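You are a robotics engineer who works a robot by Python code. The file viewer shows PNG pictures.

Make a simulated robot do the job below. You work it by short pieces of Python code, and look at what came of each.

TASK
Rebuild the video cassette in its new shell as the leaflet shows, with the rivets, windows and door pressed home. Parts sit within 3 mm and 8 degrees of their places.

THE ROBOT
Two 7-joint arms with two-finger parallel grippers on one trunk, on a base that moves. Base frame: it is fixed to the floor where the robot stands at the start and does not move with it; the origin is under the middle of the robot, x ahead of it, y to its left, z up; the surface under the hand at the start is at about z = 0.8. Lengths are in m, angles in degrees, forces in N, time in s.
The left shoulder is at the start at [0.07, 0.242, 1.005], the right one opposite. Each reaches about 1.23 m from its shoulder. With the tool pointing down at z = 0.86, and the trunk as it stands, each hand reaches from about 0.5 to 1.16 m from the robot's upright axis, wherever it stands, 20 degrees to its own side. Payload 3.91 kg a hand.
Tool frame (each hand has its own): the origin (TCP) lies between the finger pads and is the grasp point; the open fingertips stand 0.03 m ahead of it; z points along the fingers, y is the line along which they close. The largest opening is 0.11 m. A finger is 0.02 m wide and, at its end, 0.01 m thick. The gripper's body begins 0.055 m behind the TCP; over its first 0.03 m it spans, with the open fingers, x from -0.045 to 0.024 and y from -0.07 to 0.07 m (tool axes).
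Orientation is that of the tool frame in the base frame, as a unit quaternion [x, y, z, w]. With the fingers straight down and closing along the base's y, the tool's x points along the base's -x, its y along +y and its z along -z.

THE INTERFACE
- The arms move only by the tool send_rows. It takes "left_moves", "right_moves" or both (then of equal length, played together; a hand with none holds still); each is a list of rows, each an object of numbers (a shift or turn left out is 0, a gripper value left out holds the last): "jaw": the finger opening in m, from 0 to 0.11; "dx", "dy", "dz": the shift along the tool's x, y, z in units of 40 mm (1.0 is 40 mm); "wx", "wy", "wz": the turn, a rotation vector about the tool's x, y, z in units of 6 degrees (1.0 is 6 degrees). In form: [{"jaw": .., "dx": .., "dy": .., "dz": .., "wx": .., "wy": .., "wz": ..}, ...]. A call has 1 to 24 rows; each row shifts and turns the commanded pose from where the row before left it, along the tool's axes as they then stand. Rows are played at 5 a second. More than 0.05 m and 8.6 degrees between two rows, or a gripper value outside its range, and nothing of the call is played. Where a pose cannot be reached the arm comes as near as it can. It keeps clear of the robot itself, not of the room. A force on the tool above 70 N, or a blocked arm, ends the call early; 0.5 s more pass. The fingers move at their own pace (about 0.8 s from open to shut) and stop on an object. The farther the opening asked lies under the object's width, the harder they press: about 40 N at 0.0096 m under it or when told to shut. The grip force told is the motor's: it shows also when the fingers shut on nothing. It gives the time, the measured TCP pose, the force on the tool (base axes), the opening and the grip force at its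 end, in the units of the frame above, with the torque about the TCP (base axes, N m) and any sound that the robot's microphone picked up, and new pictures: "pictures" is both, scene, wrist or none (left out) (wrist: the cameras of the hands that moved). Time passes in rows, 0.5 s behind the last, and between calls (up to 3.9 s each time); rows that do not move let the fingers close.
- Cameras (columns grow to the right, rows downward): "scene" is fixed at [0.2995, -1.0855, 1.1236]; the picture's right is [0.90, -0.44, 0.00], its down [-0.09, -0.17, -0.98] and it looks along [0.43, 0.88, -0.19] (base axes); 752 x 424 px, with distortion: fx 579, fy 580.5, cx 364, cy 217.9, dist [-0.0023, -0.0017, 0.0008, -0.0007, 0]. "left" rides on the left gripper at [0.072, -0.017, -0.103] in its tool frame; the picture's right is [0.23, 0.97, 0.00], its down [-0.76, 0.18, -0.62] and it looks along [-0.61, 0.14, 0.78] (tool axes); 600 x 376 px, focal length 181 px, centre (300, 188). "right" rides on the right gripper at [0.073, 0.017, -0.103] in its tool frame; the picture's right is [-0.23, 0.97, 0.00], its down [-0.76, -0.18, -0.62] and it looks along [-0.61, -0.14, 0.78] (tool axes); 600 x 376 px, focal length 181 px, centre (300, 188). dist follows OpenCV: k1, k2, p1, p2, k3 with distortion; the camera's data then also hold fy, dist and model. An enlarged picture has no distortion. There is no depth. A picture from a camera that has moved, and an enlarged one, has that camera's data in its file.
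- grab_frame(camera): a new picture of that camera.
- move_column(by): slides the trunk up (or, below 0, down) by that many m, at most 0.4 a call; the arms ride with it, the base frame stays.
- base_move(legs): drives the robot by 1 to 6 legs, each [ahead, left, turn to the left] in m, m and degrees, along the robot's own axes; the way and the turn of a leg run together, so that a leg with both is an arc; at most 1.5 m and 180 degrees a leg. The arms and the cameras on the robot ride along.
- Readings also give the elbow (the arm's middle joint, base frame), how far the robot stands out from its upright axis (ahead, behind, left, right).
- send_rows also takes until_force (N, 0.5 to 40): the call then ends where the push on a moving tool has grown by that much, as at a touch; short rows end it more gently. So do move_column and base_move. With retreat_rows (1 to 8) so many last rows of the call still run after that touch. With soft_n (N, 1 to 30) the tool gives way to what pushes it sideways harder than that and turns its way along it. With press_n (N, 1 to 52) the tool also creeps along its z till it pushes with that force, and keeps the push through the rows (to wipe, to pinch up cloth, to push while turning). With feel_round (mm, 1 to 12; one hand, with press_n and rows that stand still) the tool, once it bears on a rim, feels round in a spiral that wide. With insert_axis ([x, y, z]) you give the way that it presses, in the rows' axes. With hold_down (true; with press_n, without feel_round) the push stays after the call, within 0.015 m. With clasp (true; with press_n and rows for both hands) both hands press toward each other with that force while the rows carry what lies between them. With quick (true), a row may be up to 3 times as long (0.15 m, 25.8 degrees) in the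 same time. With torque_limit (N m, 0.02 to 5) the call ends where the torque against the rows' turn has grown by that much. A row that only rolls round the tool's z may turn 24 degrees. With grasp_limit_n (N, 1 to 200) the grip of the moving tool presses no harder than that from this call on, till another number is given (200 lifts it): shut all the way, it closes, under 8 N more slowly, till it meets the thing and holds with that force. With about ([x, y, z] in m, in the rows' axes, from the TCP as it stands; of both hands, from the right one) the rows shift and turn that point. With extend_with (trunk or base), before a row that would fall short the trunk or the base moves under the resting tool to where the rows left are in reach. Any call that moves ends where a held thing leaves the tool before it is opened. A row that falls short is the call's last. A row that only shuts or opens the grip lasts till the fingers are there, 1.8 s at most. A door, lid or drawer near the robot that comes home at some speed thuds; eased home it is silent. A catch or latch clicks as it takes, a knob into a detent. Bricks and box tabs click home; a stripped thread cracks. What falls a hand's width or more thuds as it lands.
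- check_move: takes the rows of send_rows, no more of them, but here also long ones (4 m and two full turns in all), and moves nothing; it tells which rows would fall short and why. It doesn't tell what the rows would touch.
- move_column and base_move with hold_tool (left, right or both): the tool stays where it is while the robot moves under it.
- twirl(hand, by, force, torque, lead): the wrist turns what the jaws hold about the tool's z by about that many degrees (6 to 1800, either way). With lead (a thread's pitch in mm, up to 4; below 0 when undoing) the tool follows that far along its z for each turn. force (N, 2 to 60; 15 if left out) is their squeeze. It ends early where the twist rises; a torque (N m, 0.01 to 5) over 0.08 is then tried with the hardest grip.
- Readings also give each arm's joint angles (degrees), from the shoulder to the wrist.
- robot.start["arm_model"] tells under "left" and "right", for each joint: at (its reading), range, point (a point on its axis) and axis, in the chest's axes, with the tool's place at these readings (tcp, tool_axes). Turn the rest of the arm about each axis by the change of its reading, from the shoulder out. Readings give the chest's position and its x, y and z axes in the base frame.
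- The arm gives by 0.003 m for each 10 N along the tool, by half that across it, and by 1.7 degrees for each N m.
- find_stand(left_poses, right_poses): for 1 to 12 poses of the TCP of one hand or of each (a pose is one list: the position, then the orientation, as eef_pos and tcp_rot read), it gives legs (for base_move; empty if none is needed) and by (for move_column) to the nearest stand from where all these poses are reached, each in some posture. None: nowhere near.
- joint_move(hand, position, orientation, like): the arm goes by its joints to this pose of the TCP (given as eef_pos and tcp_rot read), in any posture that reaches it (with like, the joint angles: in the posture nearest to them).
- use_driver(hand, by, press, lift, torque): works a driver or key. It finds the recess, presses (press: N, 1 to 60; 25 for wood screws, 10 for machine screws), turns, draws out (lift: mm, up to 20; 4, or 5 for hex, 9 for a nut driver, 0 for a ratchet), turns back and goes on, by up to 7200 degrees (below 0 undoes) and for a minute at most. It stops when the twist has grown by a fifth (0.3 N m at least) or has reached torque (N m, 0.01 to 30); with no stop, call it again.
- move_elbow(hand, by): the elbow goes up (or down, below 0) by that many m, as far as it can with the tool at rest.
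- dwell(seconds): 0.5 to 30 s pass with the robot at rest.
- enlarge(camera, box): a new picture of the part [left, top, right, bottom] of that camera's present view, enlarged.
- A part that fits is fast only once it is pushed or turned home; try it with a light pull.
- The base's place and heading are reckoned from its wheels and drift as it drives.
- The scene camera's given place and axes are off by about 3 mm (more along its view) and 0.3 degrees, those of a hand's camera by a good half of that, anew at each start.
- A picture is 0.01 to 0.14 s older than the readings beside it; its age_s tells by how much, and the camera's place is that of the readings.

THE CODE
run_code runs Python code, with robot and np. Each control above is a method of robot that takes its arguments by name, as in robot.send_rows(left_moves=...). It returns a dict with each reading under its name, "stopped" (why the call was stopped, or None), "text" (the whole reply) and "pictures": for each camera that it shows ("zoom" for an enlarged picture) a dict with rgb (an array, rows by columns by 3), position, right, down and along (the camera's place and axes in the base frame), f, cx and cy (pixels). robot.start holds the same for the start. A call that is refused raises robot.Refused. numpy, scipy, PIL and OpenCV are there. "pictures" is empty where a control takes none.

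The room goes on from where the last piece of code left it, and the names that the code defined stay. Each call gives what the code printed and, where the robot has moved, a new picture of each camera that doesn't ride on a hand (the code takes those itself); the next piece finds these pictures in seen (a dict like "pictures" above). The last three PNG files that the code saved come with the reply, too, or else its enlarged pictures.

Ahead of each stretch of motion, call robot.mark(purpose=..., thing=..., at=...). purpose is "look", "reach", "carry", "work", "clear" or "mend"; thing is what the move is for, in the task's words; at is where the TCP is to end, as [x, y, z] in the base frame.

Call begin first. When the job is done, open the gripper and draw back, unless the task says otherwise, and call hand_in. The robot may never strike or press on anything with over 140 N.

Request:
begin()

```text
The code runs in /workdir/runs/start0.
time: 0.0
left_eef_pos: [0.8886, 0.1186, 1.124]
left_tcp_rot: [0.0, 1.0, 0.001, 0.001]
left_ft_force: [0.4, -0.1, 0.1]
left_wrist_torque: [0.0, -0.04, 0.01]
left_grip_width: 0.11
left_gripper_force: 0.0
left_joint angles: [102.1, 26.3, -73.7, 74.1, -85.3, 113.2, -129.6]
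left_elbow: [0.5567, 0.45, 1.1199]
right_eef_pos: [0.6441, -0.5737, 1.1226]
right_tcp_rot: [0.0, 1.0, 0.0, -0.002]
right_ft_force: [0.3, 0.0, -0.5]
right_wrist_torque: [-0.02, 0.0, 0.01]
right_grip_width: 0.11
right_gripper_force: 0.2
right_joint angles: [120.2, 74.6, -91.0, 100.4, -76.5, 115.6, -151.2]
right_elbow: [0.2255, -0.7537, 1.0942]
trunk travel left (down, up): [-0.45, 0.49]
robot x, y, heading: [0.0011, -0.0006, -0.2]
stands out: [0.954, 0.27, 0.542, 0.837]
chest position: [0.0096, -0.0033, 1.0051]
chest axes: [[1.0, 0.0, -0.0093], [0.0, 1.0, 0.003], [0.0093, -0.003, 1.0]]
at 0 s; pictures: scene
```

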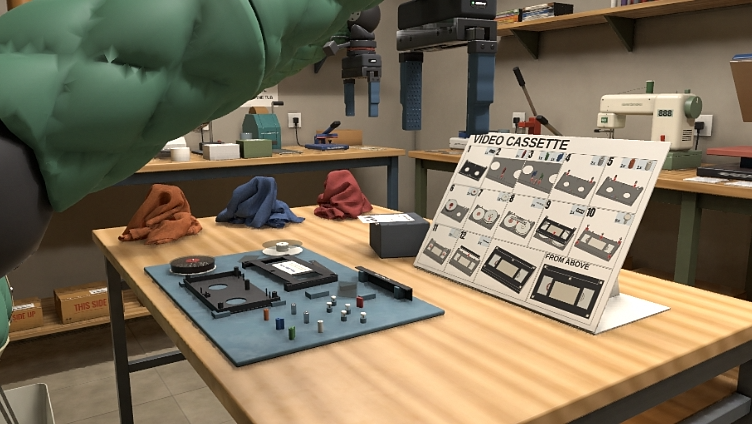

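```python
from PIL import Image
print(robot.start.keys())
def save(p,name):
    Image.fromarray(p['rgb']).save(name)
r=robot.enlarge(camera='scene',box=[400,120,690,340])
print(r.keys()); p=r['pictures']['zoom']; print({k:v for k,v in p.items() if k!='rgb'}, p['rgb'].shape)
save(p,'a.png')
r=robot.enlarge(camera='scene',box=[135,225,455,375])
save(r['pictures']['zoom'],'b.png')
```

```text
dict_keys(['stopped', 'text', 'time', 'left_eef_pos', 'left_tcp_rot', 'left_ft_force', 'left_wrist_torque', 'left_grip_width', 'left_gripper_force', 'left_joint angles', 'left_elbow', 'right_eef_pos', 'right_tcp_rot', 'right_ft_force', 'right_wrist_torque', 'right_grip_width', 'right_gripper_force', 'right_joint angles', 'right_elbow', 'trunk travel left (down, up)', 'robot x, y, heading', 'stands out', 'chest position', 'chest axes', 'pictures', 'arm_model'])
dict_keys(['stopped', 'text', '1.91 times; it has an f, cx and cy of its own', 'pictures'])
{'position': array([ 0.2995, -1.0855,  1.1236]), 'right': array([ 0.8981, -0.4399,  0.    ]), 'down': array([-0.0851, -0.1737, -0.9811]), 'along': array([ 0.4316,  0.8811, -0.1934]), 'f': 1107.8, 'cx': 28.8, 'cy': 187.5, 'age_s': 0.085} (421, 752, 3)
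at 0 s; pictures: a.png, b.png
```

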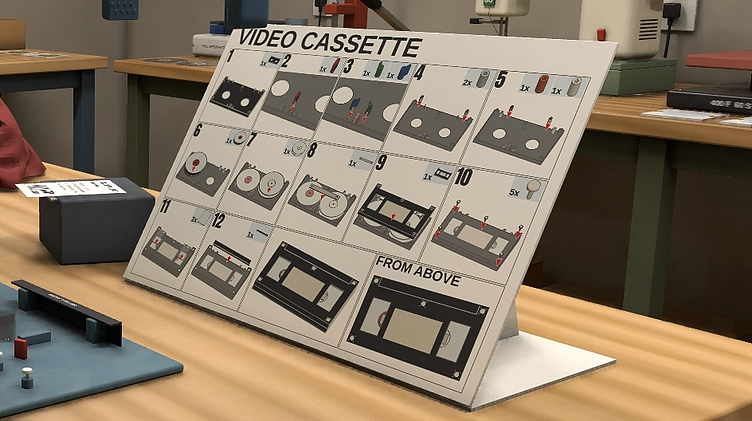

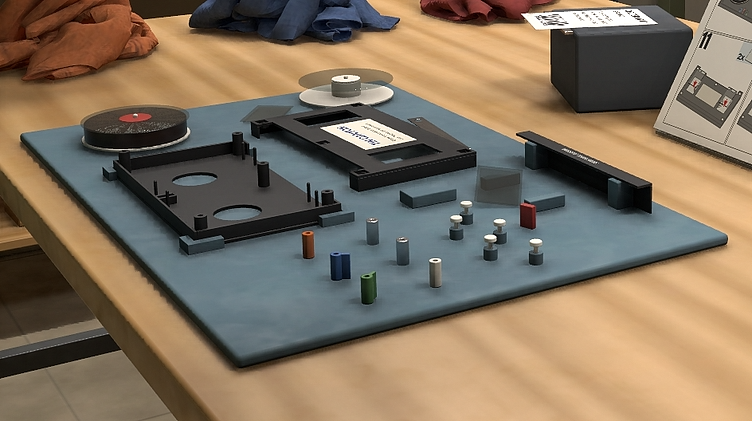

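```python
import cv2
def zoom(cam,box,name=None,scale=1):
    r=robot.enlarge(camera=cam,box=box)
    p=r['pictures']['zoom']
    if name:
        im=Image.fromarray(p['rgb'])
        if scale!=1: im=im.resize((int(im.width*scale),int(im.height*scale)),Image.LANCZOS)
        im.save(name)
    return p
zoom('scene',[445,140,565,208],'a.png',2)
zoom('scene',[545,145,665,213],'b.png',2)
zoom('scene',[430,178,550,246],'c.png',2)
```

```text
at 0 s; pictures: a.png, b.png, c.png
```

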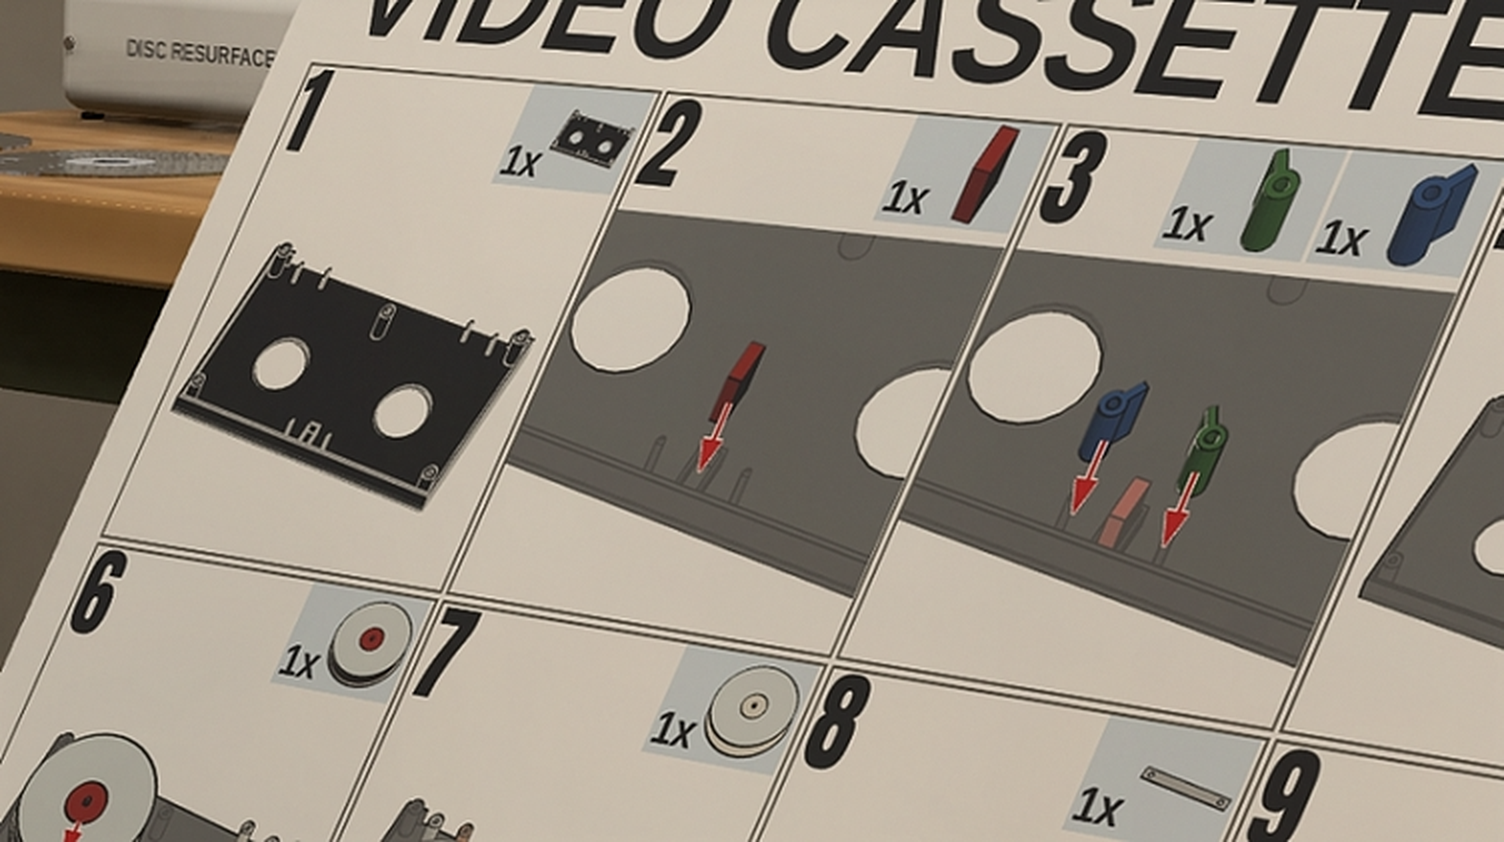

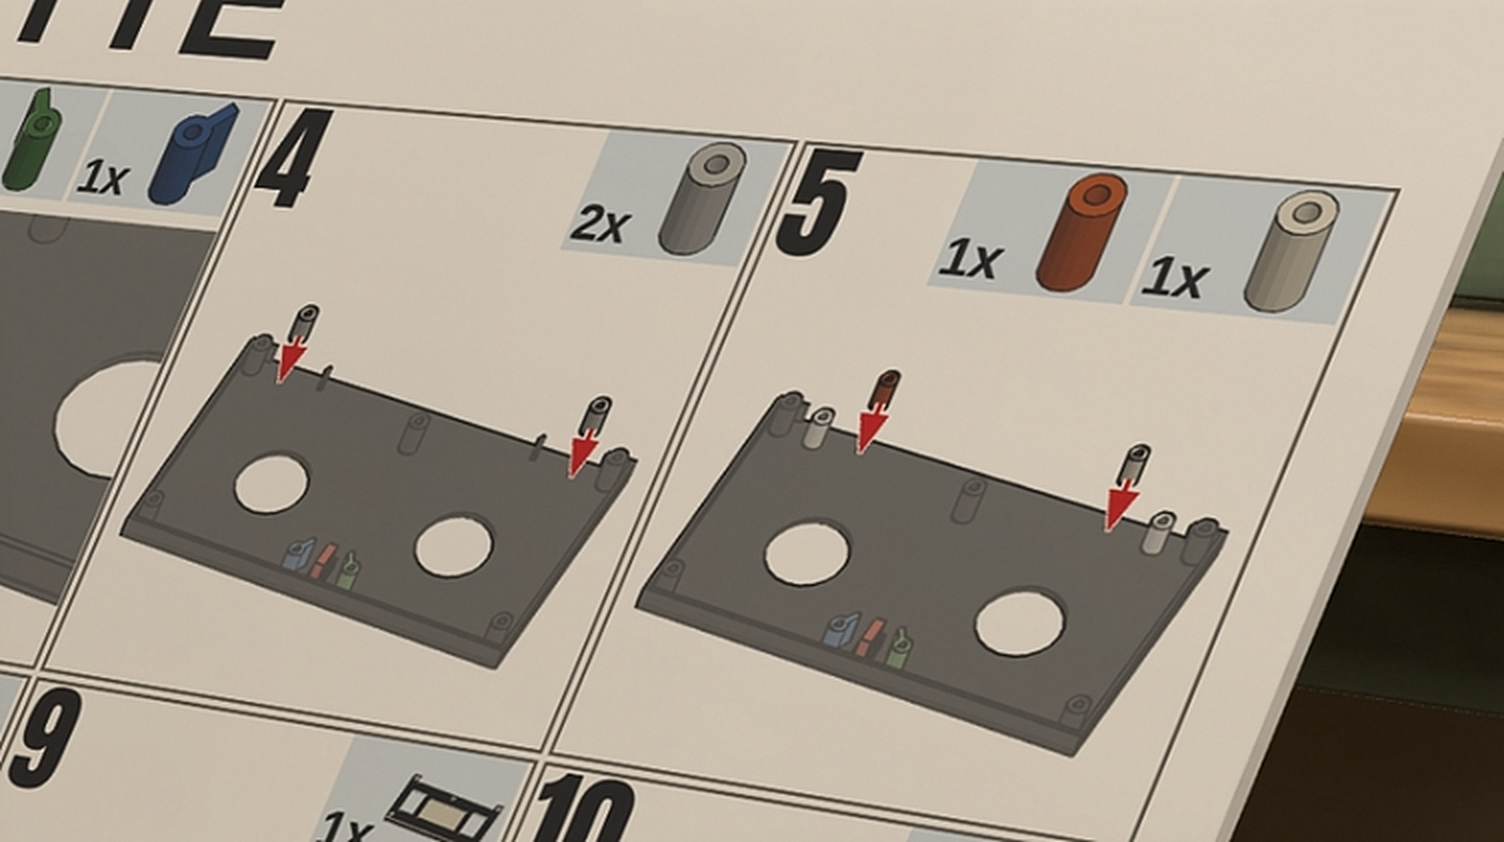

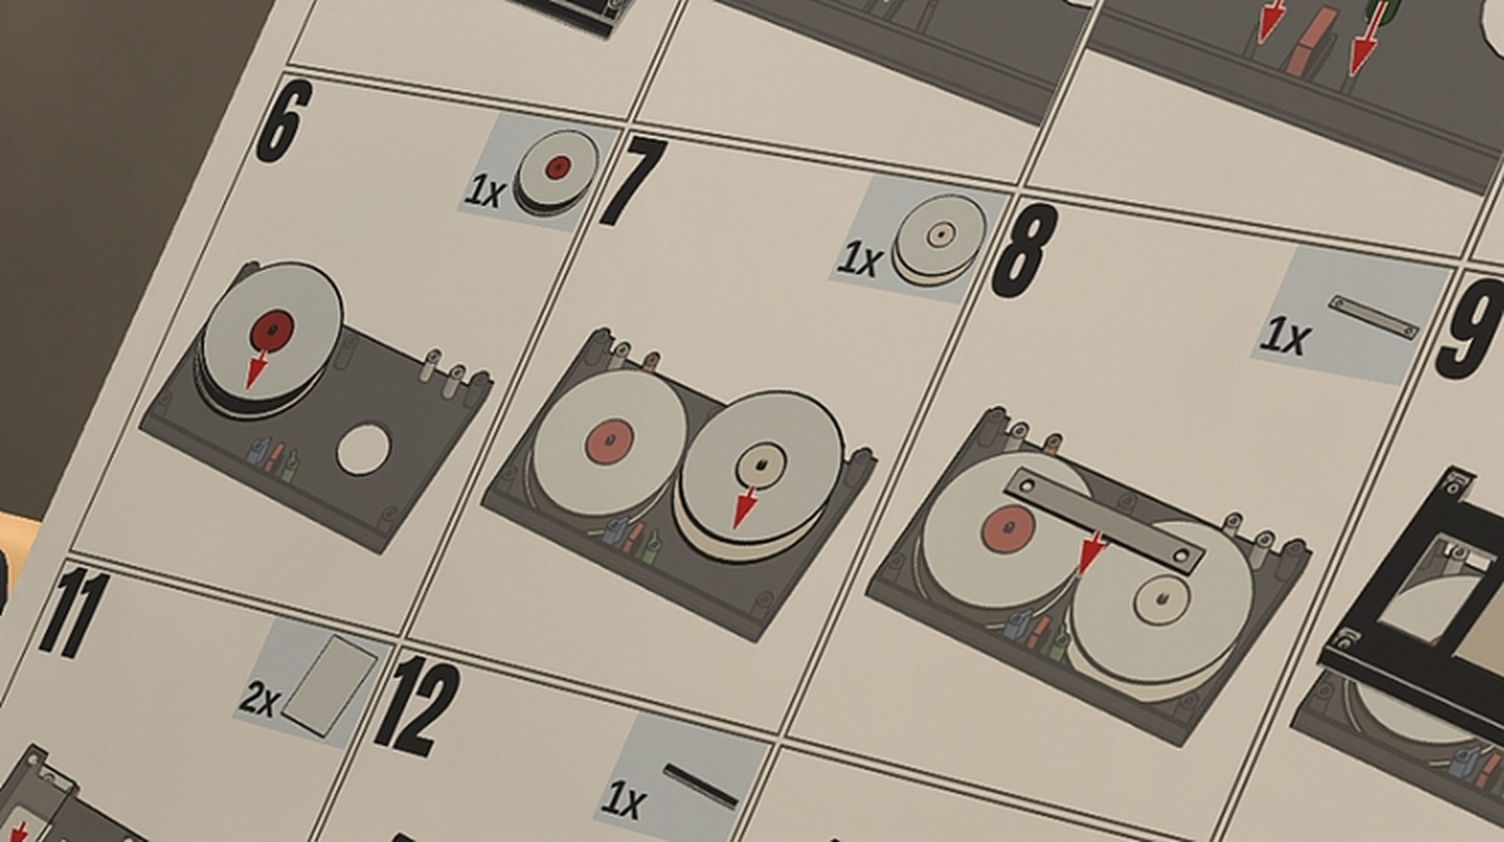

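```python
zoom('scene',[525,195,645,263],'a.png',2)
zoom('scene',[410,218,530,286],'b.png',2)
zoom('scene',[475,240,620,322],'c.png',2)
```

```text
at 0 s; pictures: a.png, b.png, c.png
```

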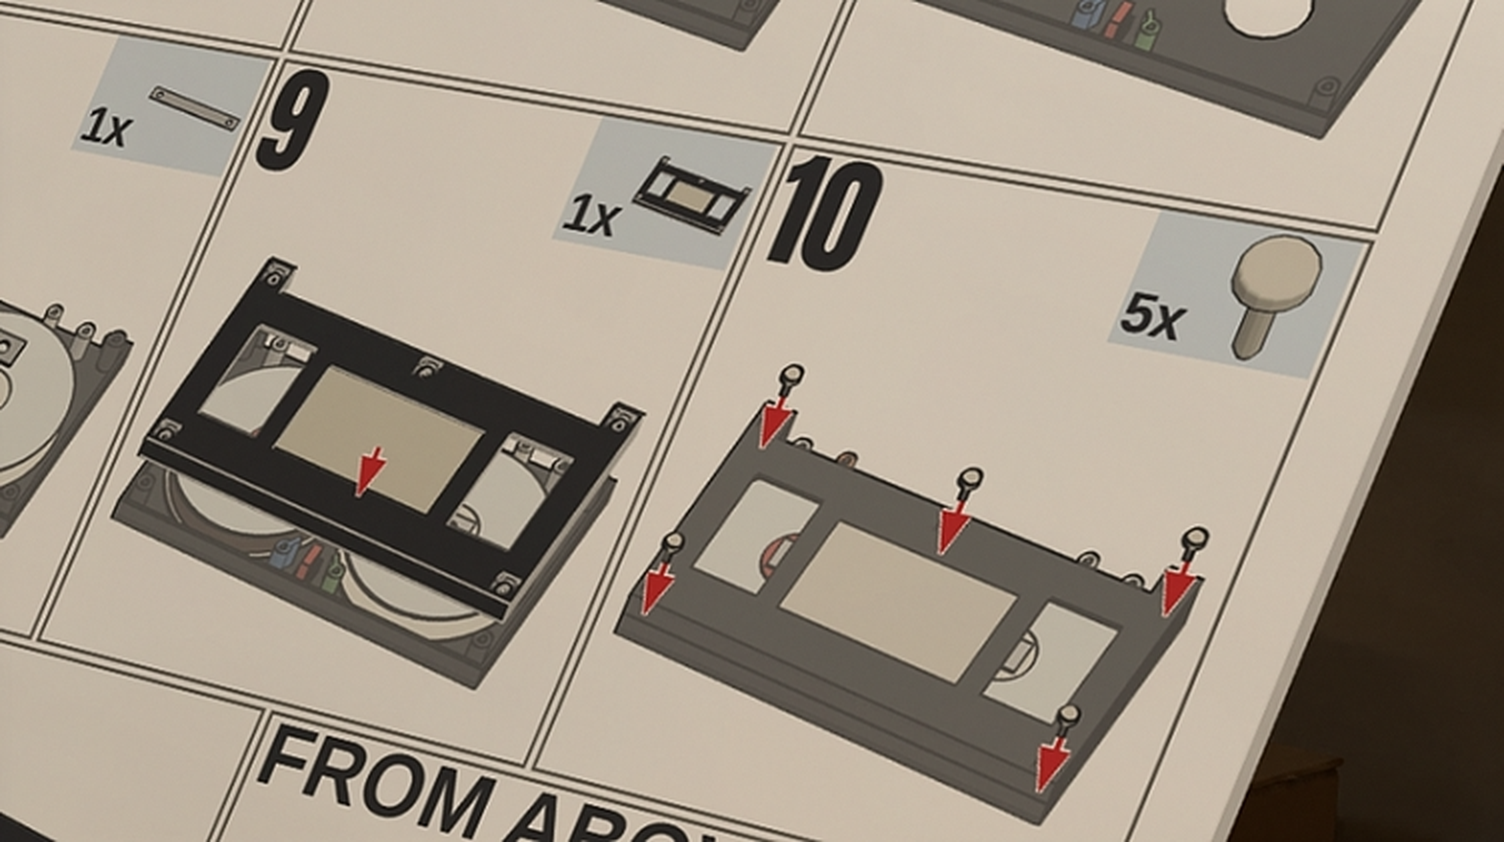

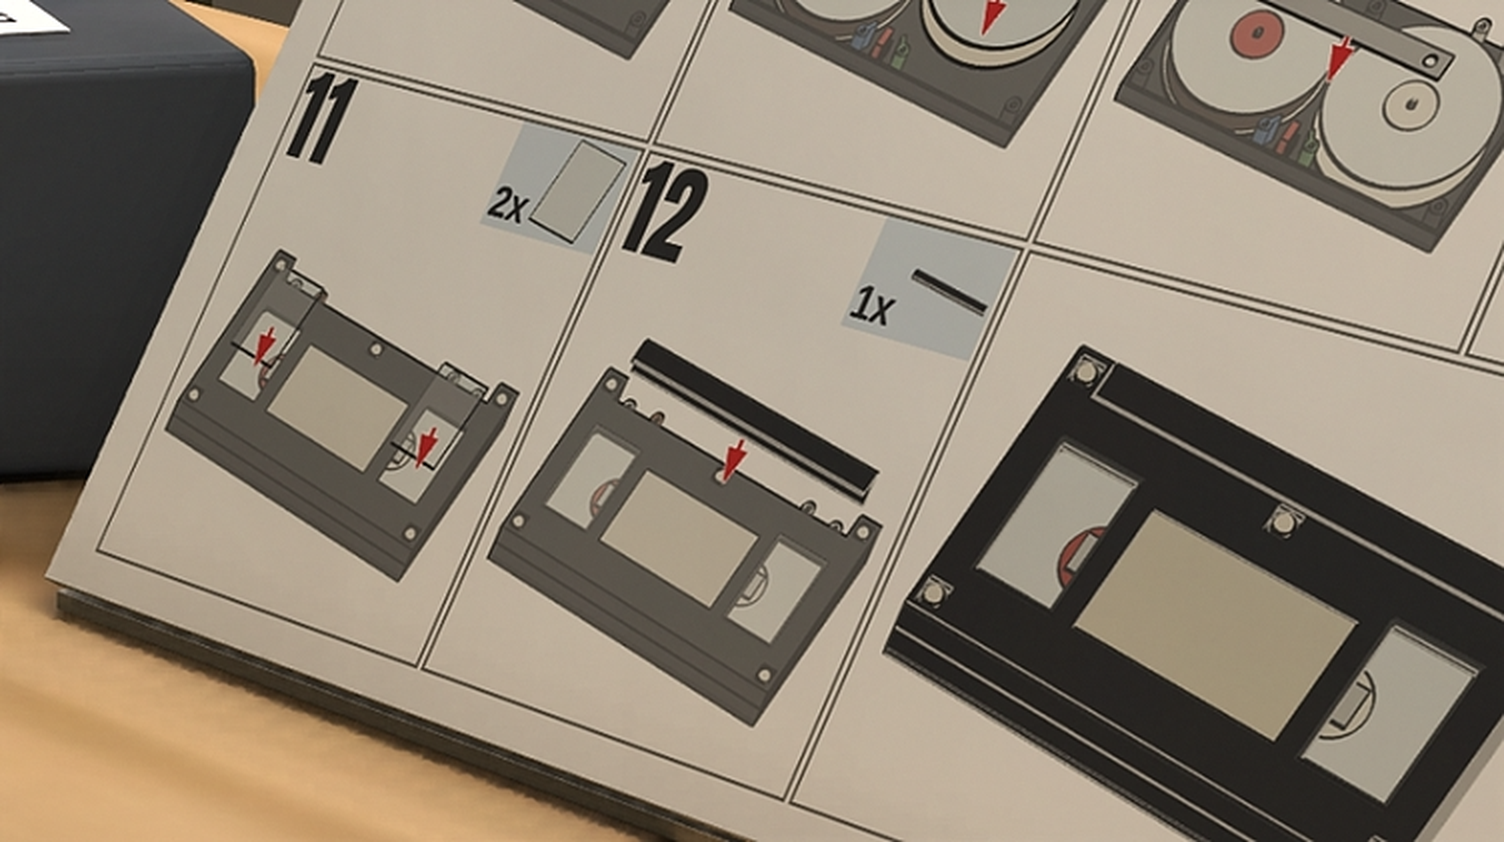

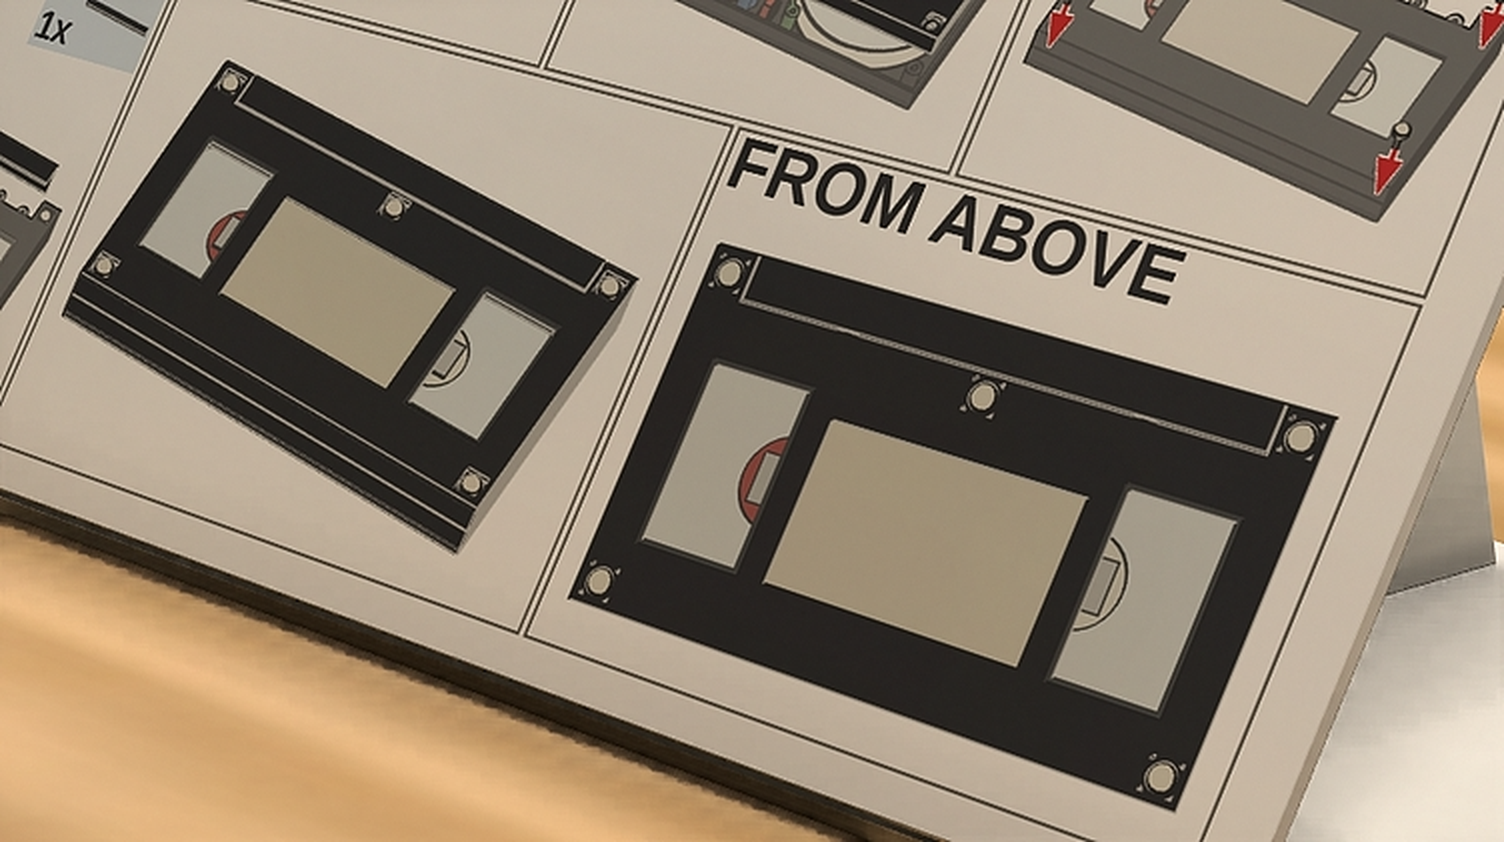

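```python
Z={}
Z['s1']=zoom('scene',[170,255,295,325],'a.png',2)
Z['s2']=zoom('scene',[255,280,380,350],'b.png',2)
Z['s3']=zoom('scene',[230,235,355,305],'c.png',2)
```

```text
at 0 s; pictures: a.png, b.png, c.png
```

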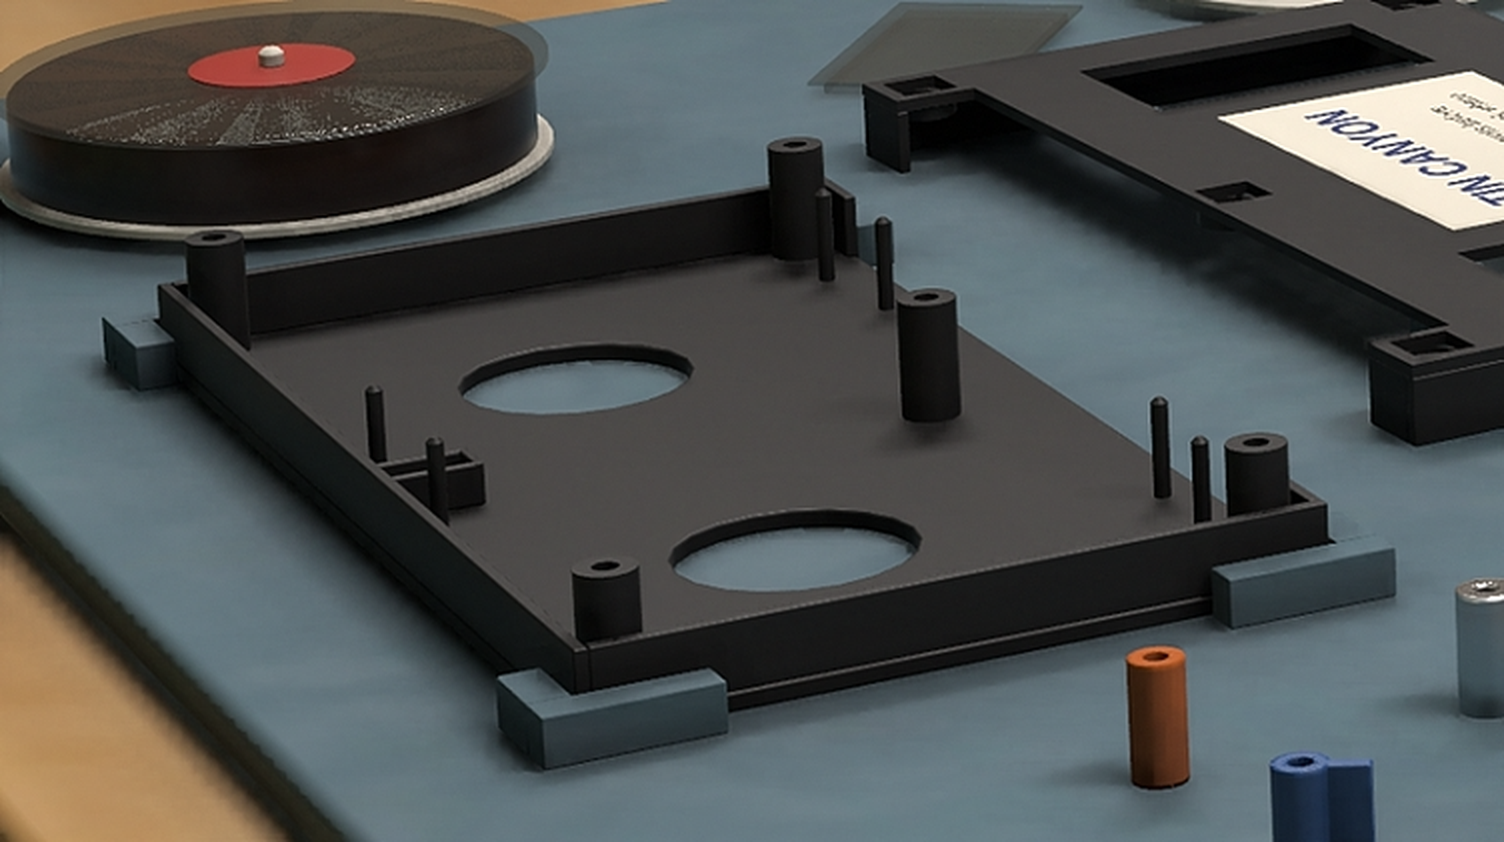

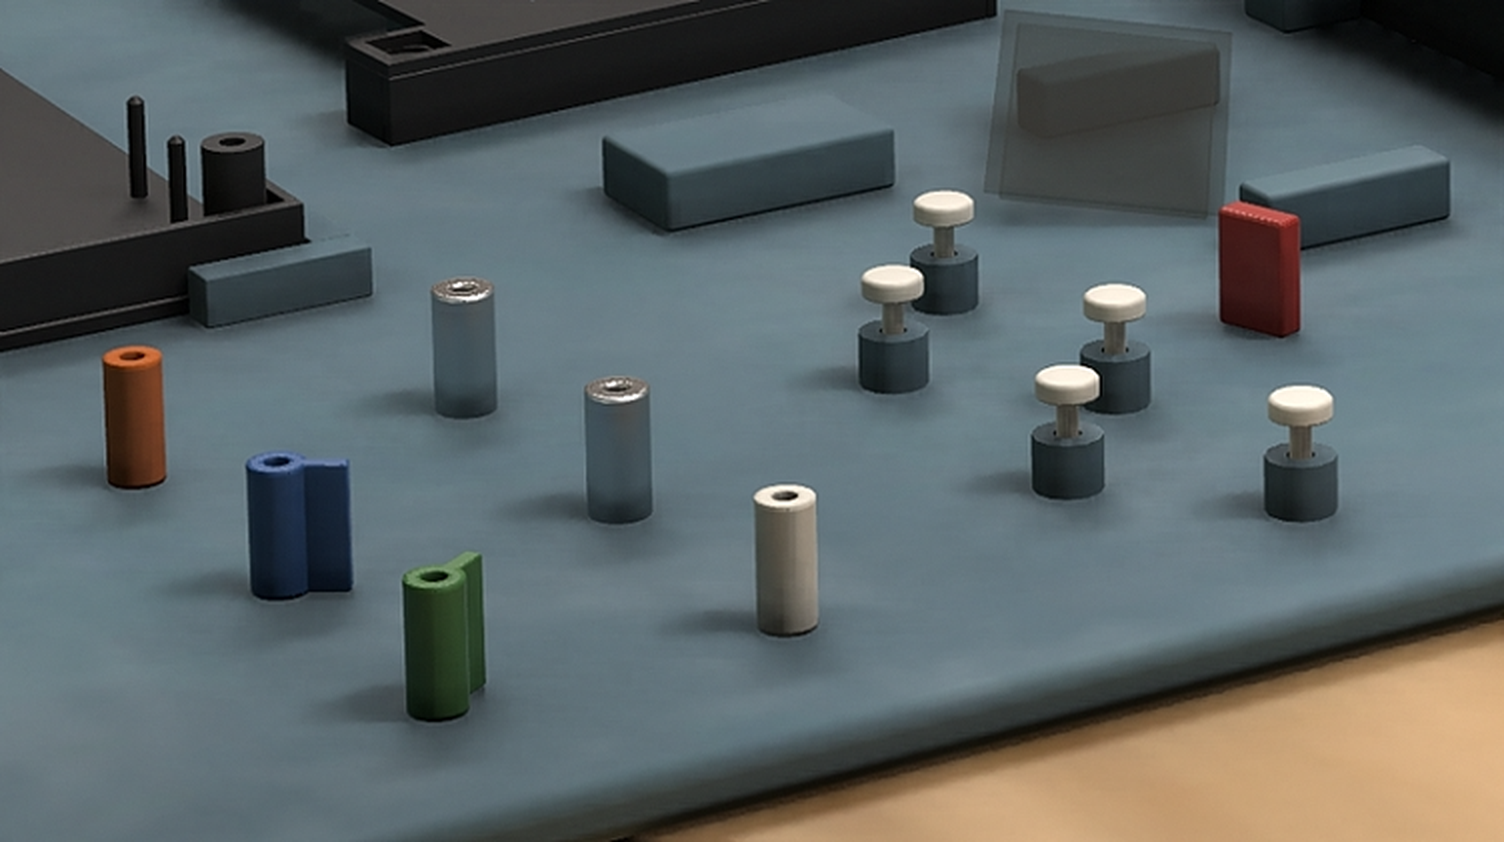

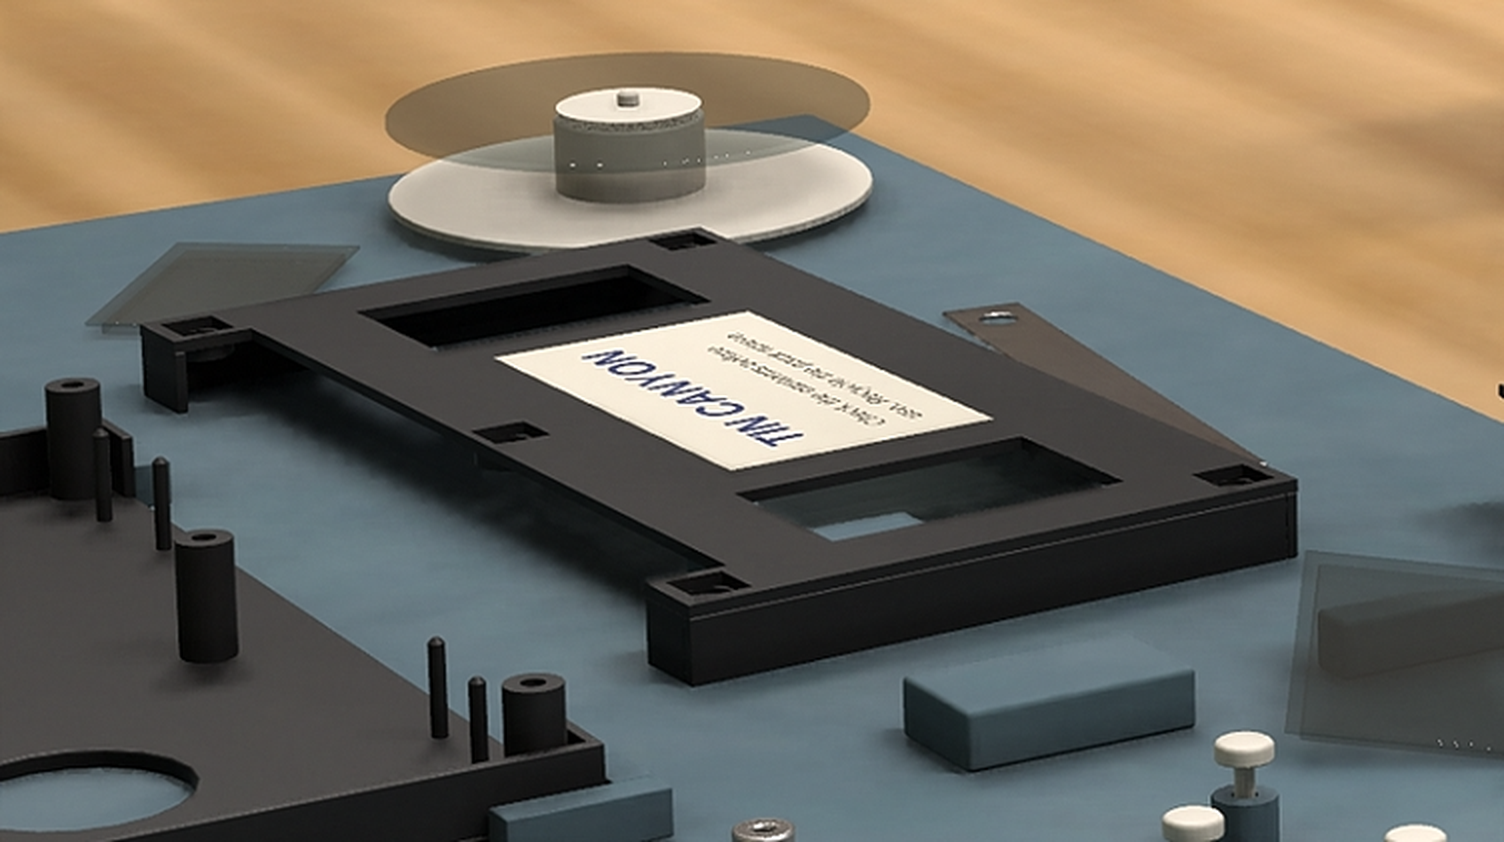

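```python
Z['s4']=zoom('scene',[310,250,435,320],'a.png',2)
r=robot.grab_frame(camera='right'); p=r['pictures']['right']; Z['r0']=p; print({k:v for k,v in p.items() if k!='rgb'})
Image.fromarray(p['rgb']).resize((1200,752),Image.LANCZOS).save('b.png')
r=robot.grab_frame(camera='left'); p=r['pictures']['left']; Z['l0']=p; print({k:v for k,v in p.items() if k!='rgb'})
Image.fromarray(p['rgb']).resize((1200,752),Image.LANCZOS).save('c.png')
print(robot.start['arm_model'])
```

```text
{'position': array([ 0.5719, -0.5578,  1.2264]), 'right': array([2.276e-01, 9.737e-01, 5.000e-04]), 'down': array([ 0.7621, -0.1785,  0.6224]), 'along': array([ 0.6061, -0.1412, -0.7827]), 'f': 181.3, 'cx': 300.0, 'cy': 188.0, 'age_s': 0.02}
{'position': array([0.8166, 0.0994, 1.2283]), 'right': array([-0.2263,  0.9741,  0.0011]), 'down': array([0.7625, 0.1764, 0.6224]), 'along': array([ 0.6062,  0.1417, -0.7826]), 'f': 181.3, 'cx': 300.0, 'cy': 188.0, 'age_s': 0.047}
{'left': {'at': [102.07, 26.28, -73.71, 74.14, -85.3, 113.22, -129.63], 'range': [[-66.0, 170.0], [-23.0, 147.0], [-147.0, 147.0], [2.0, 144.0], [-164.0, 164.0], [-115.0, 115.0], [-172.0, 172.0]], 'point': [[0.0606, 0.1589, 0.0008], [0.0606, 0.2456, 0.0006], [0.2026, 0.3175, 0.0321], [0.547, 0.4534, 0.1194], [0.6671, 0.3652, 0.1878], [0.8637, 0.1256, 0.3263], [0.8647, 0.1254, 0.2713]], 'axis': [[0.0, -1.0, 0.003], [-0.2183, 0.003, 0.9759], [-0.8751, -0.4433, -0.1944], [0.3307, -0.2542, -0.9089], [-0.5792, 0.7057, -0.4081], [0.7697, 0.6383, 0.0113], [-0.0184, 0.0044, 0.9998]], 'slides': [False, False, False, False, False, False, False], 'tcp': [0.8672, 0.1248, 0.1364], 'tool_axes': [[-0.9998, -0.0006, -0.0184], [-0.0005, 1.0, -0.0044], [0.0184, -0.0044, -0.9998]]}, 'right': {'at': [120.23, 74.57, -91.03, 100.35, -76.48, 115.63, -151.24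], 'range': [[-66.0, 170.0], [-23.0, 147.0], [-147.0, 147.0], [2.0, 144.0], [-164.0, 164.0], [-115.0, 115.0], [-172.0, 172.0]], 'point': [[0.0606, -0.1528, 0.0018], [0.0606, -0.2394, 0.002], [0.0977, -0.3958, 0.0246], [0.2153, -0.7506, 0.0949], [0.3542, -0.7143, 0.1741], [0.6199, -0.5662, 0.3248], [0.6209, -0.5665, 0.2698]], 'axis': [[0.0, -1.0, 0.003], [0.5115, -0.0026, -0.8593], [0.2286, -0.9635, 0.139], [-0.4966, 0.0074, 0.868], [0.7826, 0.4363, 0.444], [-0.481, 0.8766, -0.0134], [0.0177, -0.0056, -0.9998]], 'slides': [False, False, False, False, False, False, False], 'tcp': [0.6233, -0.5673, 0.1349], 'tool_axes': [[-0.9998, 0.0, -0.0177], [0.0001, 1.0, -0.0056], [0.0177, -0.0056, -0.9998]]}}
at 0 s; pictures: a.png, b.png, c.png
```

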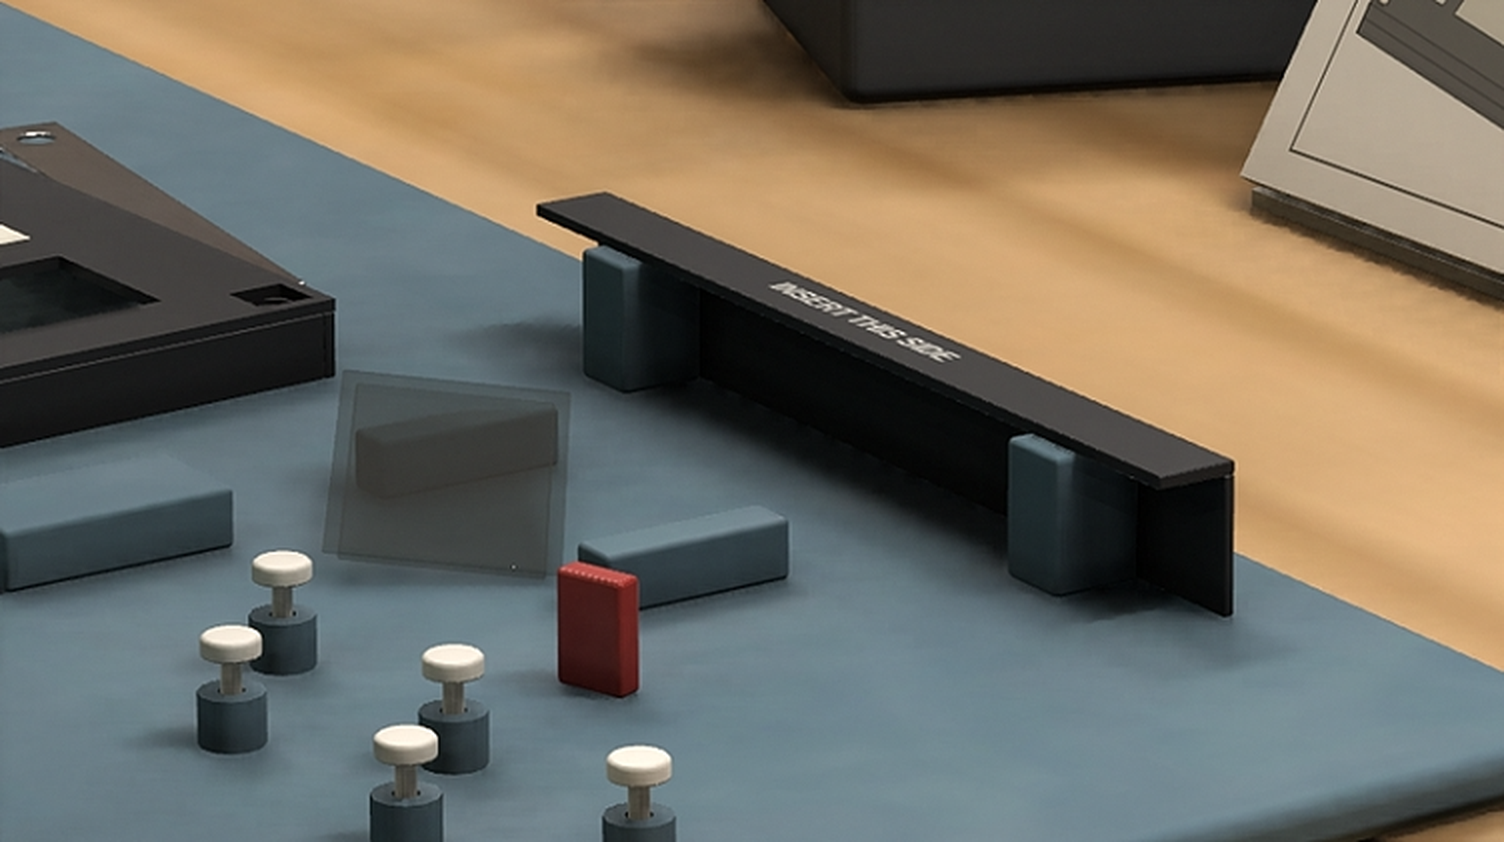

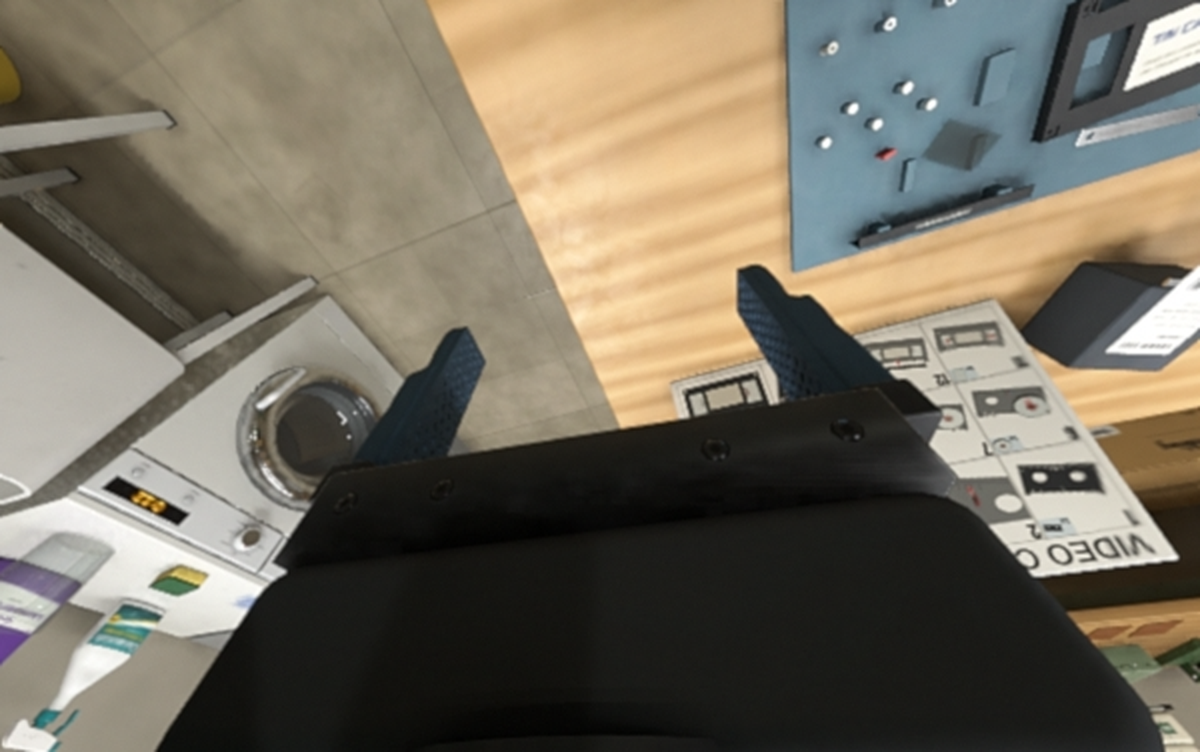

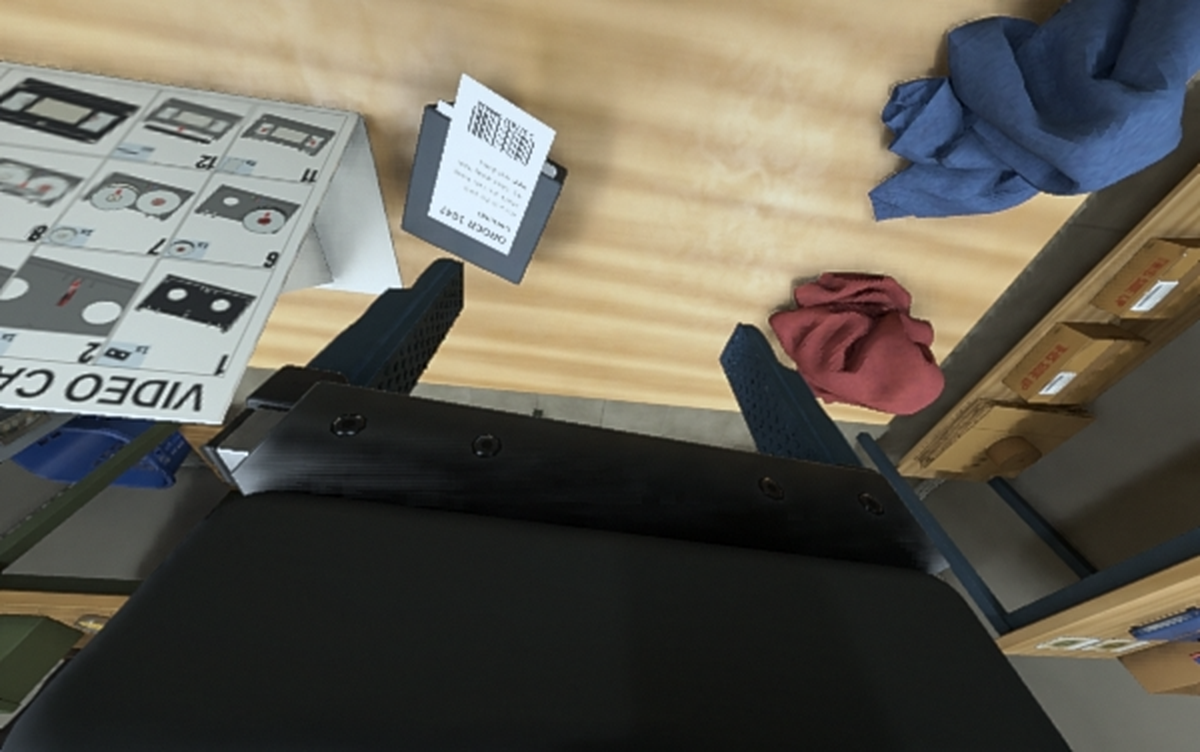

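```python
Z['r1']=zoom('right',[390,0,520,81],'a.png',2.5)
Z['r2']=zoom('right',[420,45,550,126],'b.png',2.5)
Z['r3']=zoom('right',[490,0,600,75],'c.png',2.5)
for k in ['r1','r2','r3','s1','s2']: print({kk:v for kk,v in Z[k].items() if kk!='rgb'},Z[k]['rgb'].shape)
```

```text
{'position': array([ 0.5719, -0.5578,  1.2264]), 'right': array([2.276e-01, 9.737e-01, 5.000e-04]), 'down': array([ 0.7621, -0.1785,  0.6224]), 'along': array([ 0.6061, -0.1412, -0.7827]), 'f': 836.5, 'cx': -415.4, 'cy': 867.7, 'age_s': 0.02} (376, 600, 3)
{'position': array([ 0.5719, -0.5578,  1.2264]), 'right': array([2.276e-01, 9.737e-01, 5.000e-04]), 'down': array([ 0.7621, -0.1785,  0.6224]), 'along': array([ 0.6061, -0.1412, -0.7827]), 'f': 836.5, 'cx': -553.8, 'cy': 661.1, 'age_s': 0.02} (376, 600, 3)
{'position': array([ 0.5719, -0.5578,  1.2264]), 'right': array([2.276e-01, 9.737e-01, 5.000e-04]), 'down': array([ 0.7621, -0.1785,  0.6224]), 'along': array([ 0.6061, -0.1412, -0.7827]), 'f': 908.7, 'cx': -904.0, 'cy': 942.5, 'age_s': 0.02} (376, 600, 3)
{'position': array([ 0.2995, -1.0855,  1.1236]), 'right': array([ 0.8981, -0.4399,  0.    ]), 'down': array([-0.0851, -0.1737, -0.9811]), 'along': array([ 0.4316,  0.8811, -0.1934]), 'f': 3487.2, 'cx': 1167.4, 'cy': -222.5, 'age_s': 0.085} (421, 752, 3)
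{'position': array([ 0.2995, -1.0855,  1.1236]), 'right': array([ 0.8981, -0.4399,  0.    ]), 'down': array([-0.0851, -0.1737, -0.9811]), 'along': array([ 0.4316,  0.8811, -0.1934]), 'f': 3484.9, 'cx': 655.4, 'cy': -372.4, 'age_s': 0.085} (421, 752, 3)
at 0 s; pictures: a.png, b.png, c.png
```

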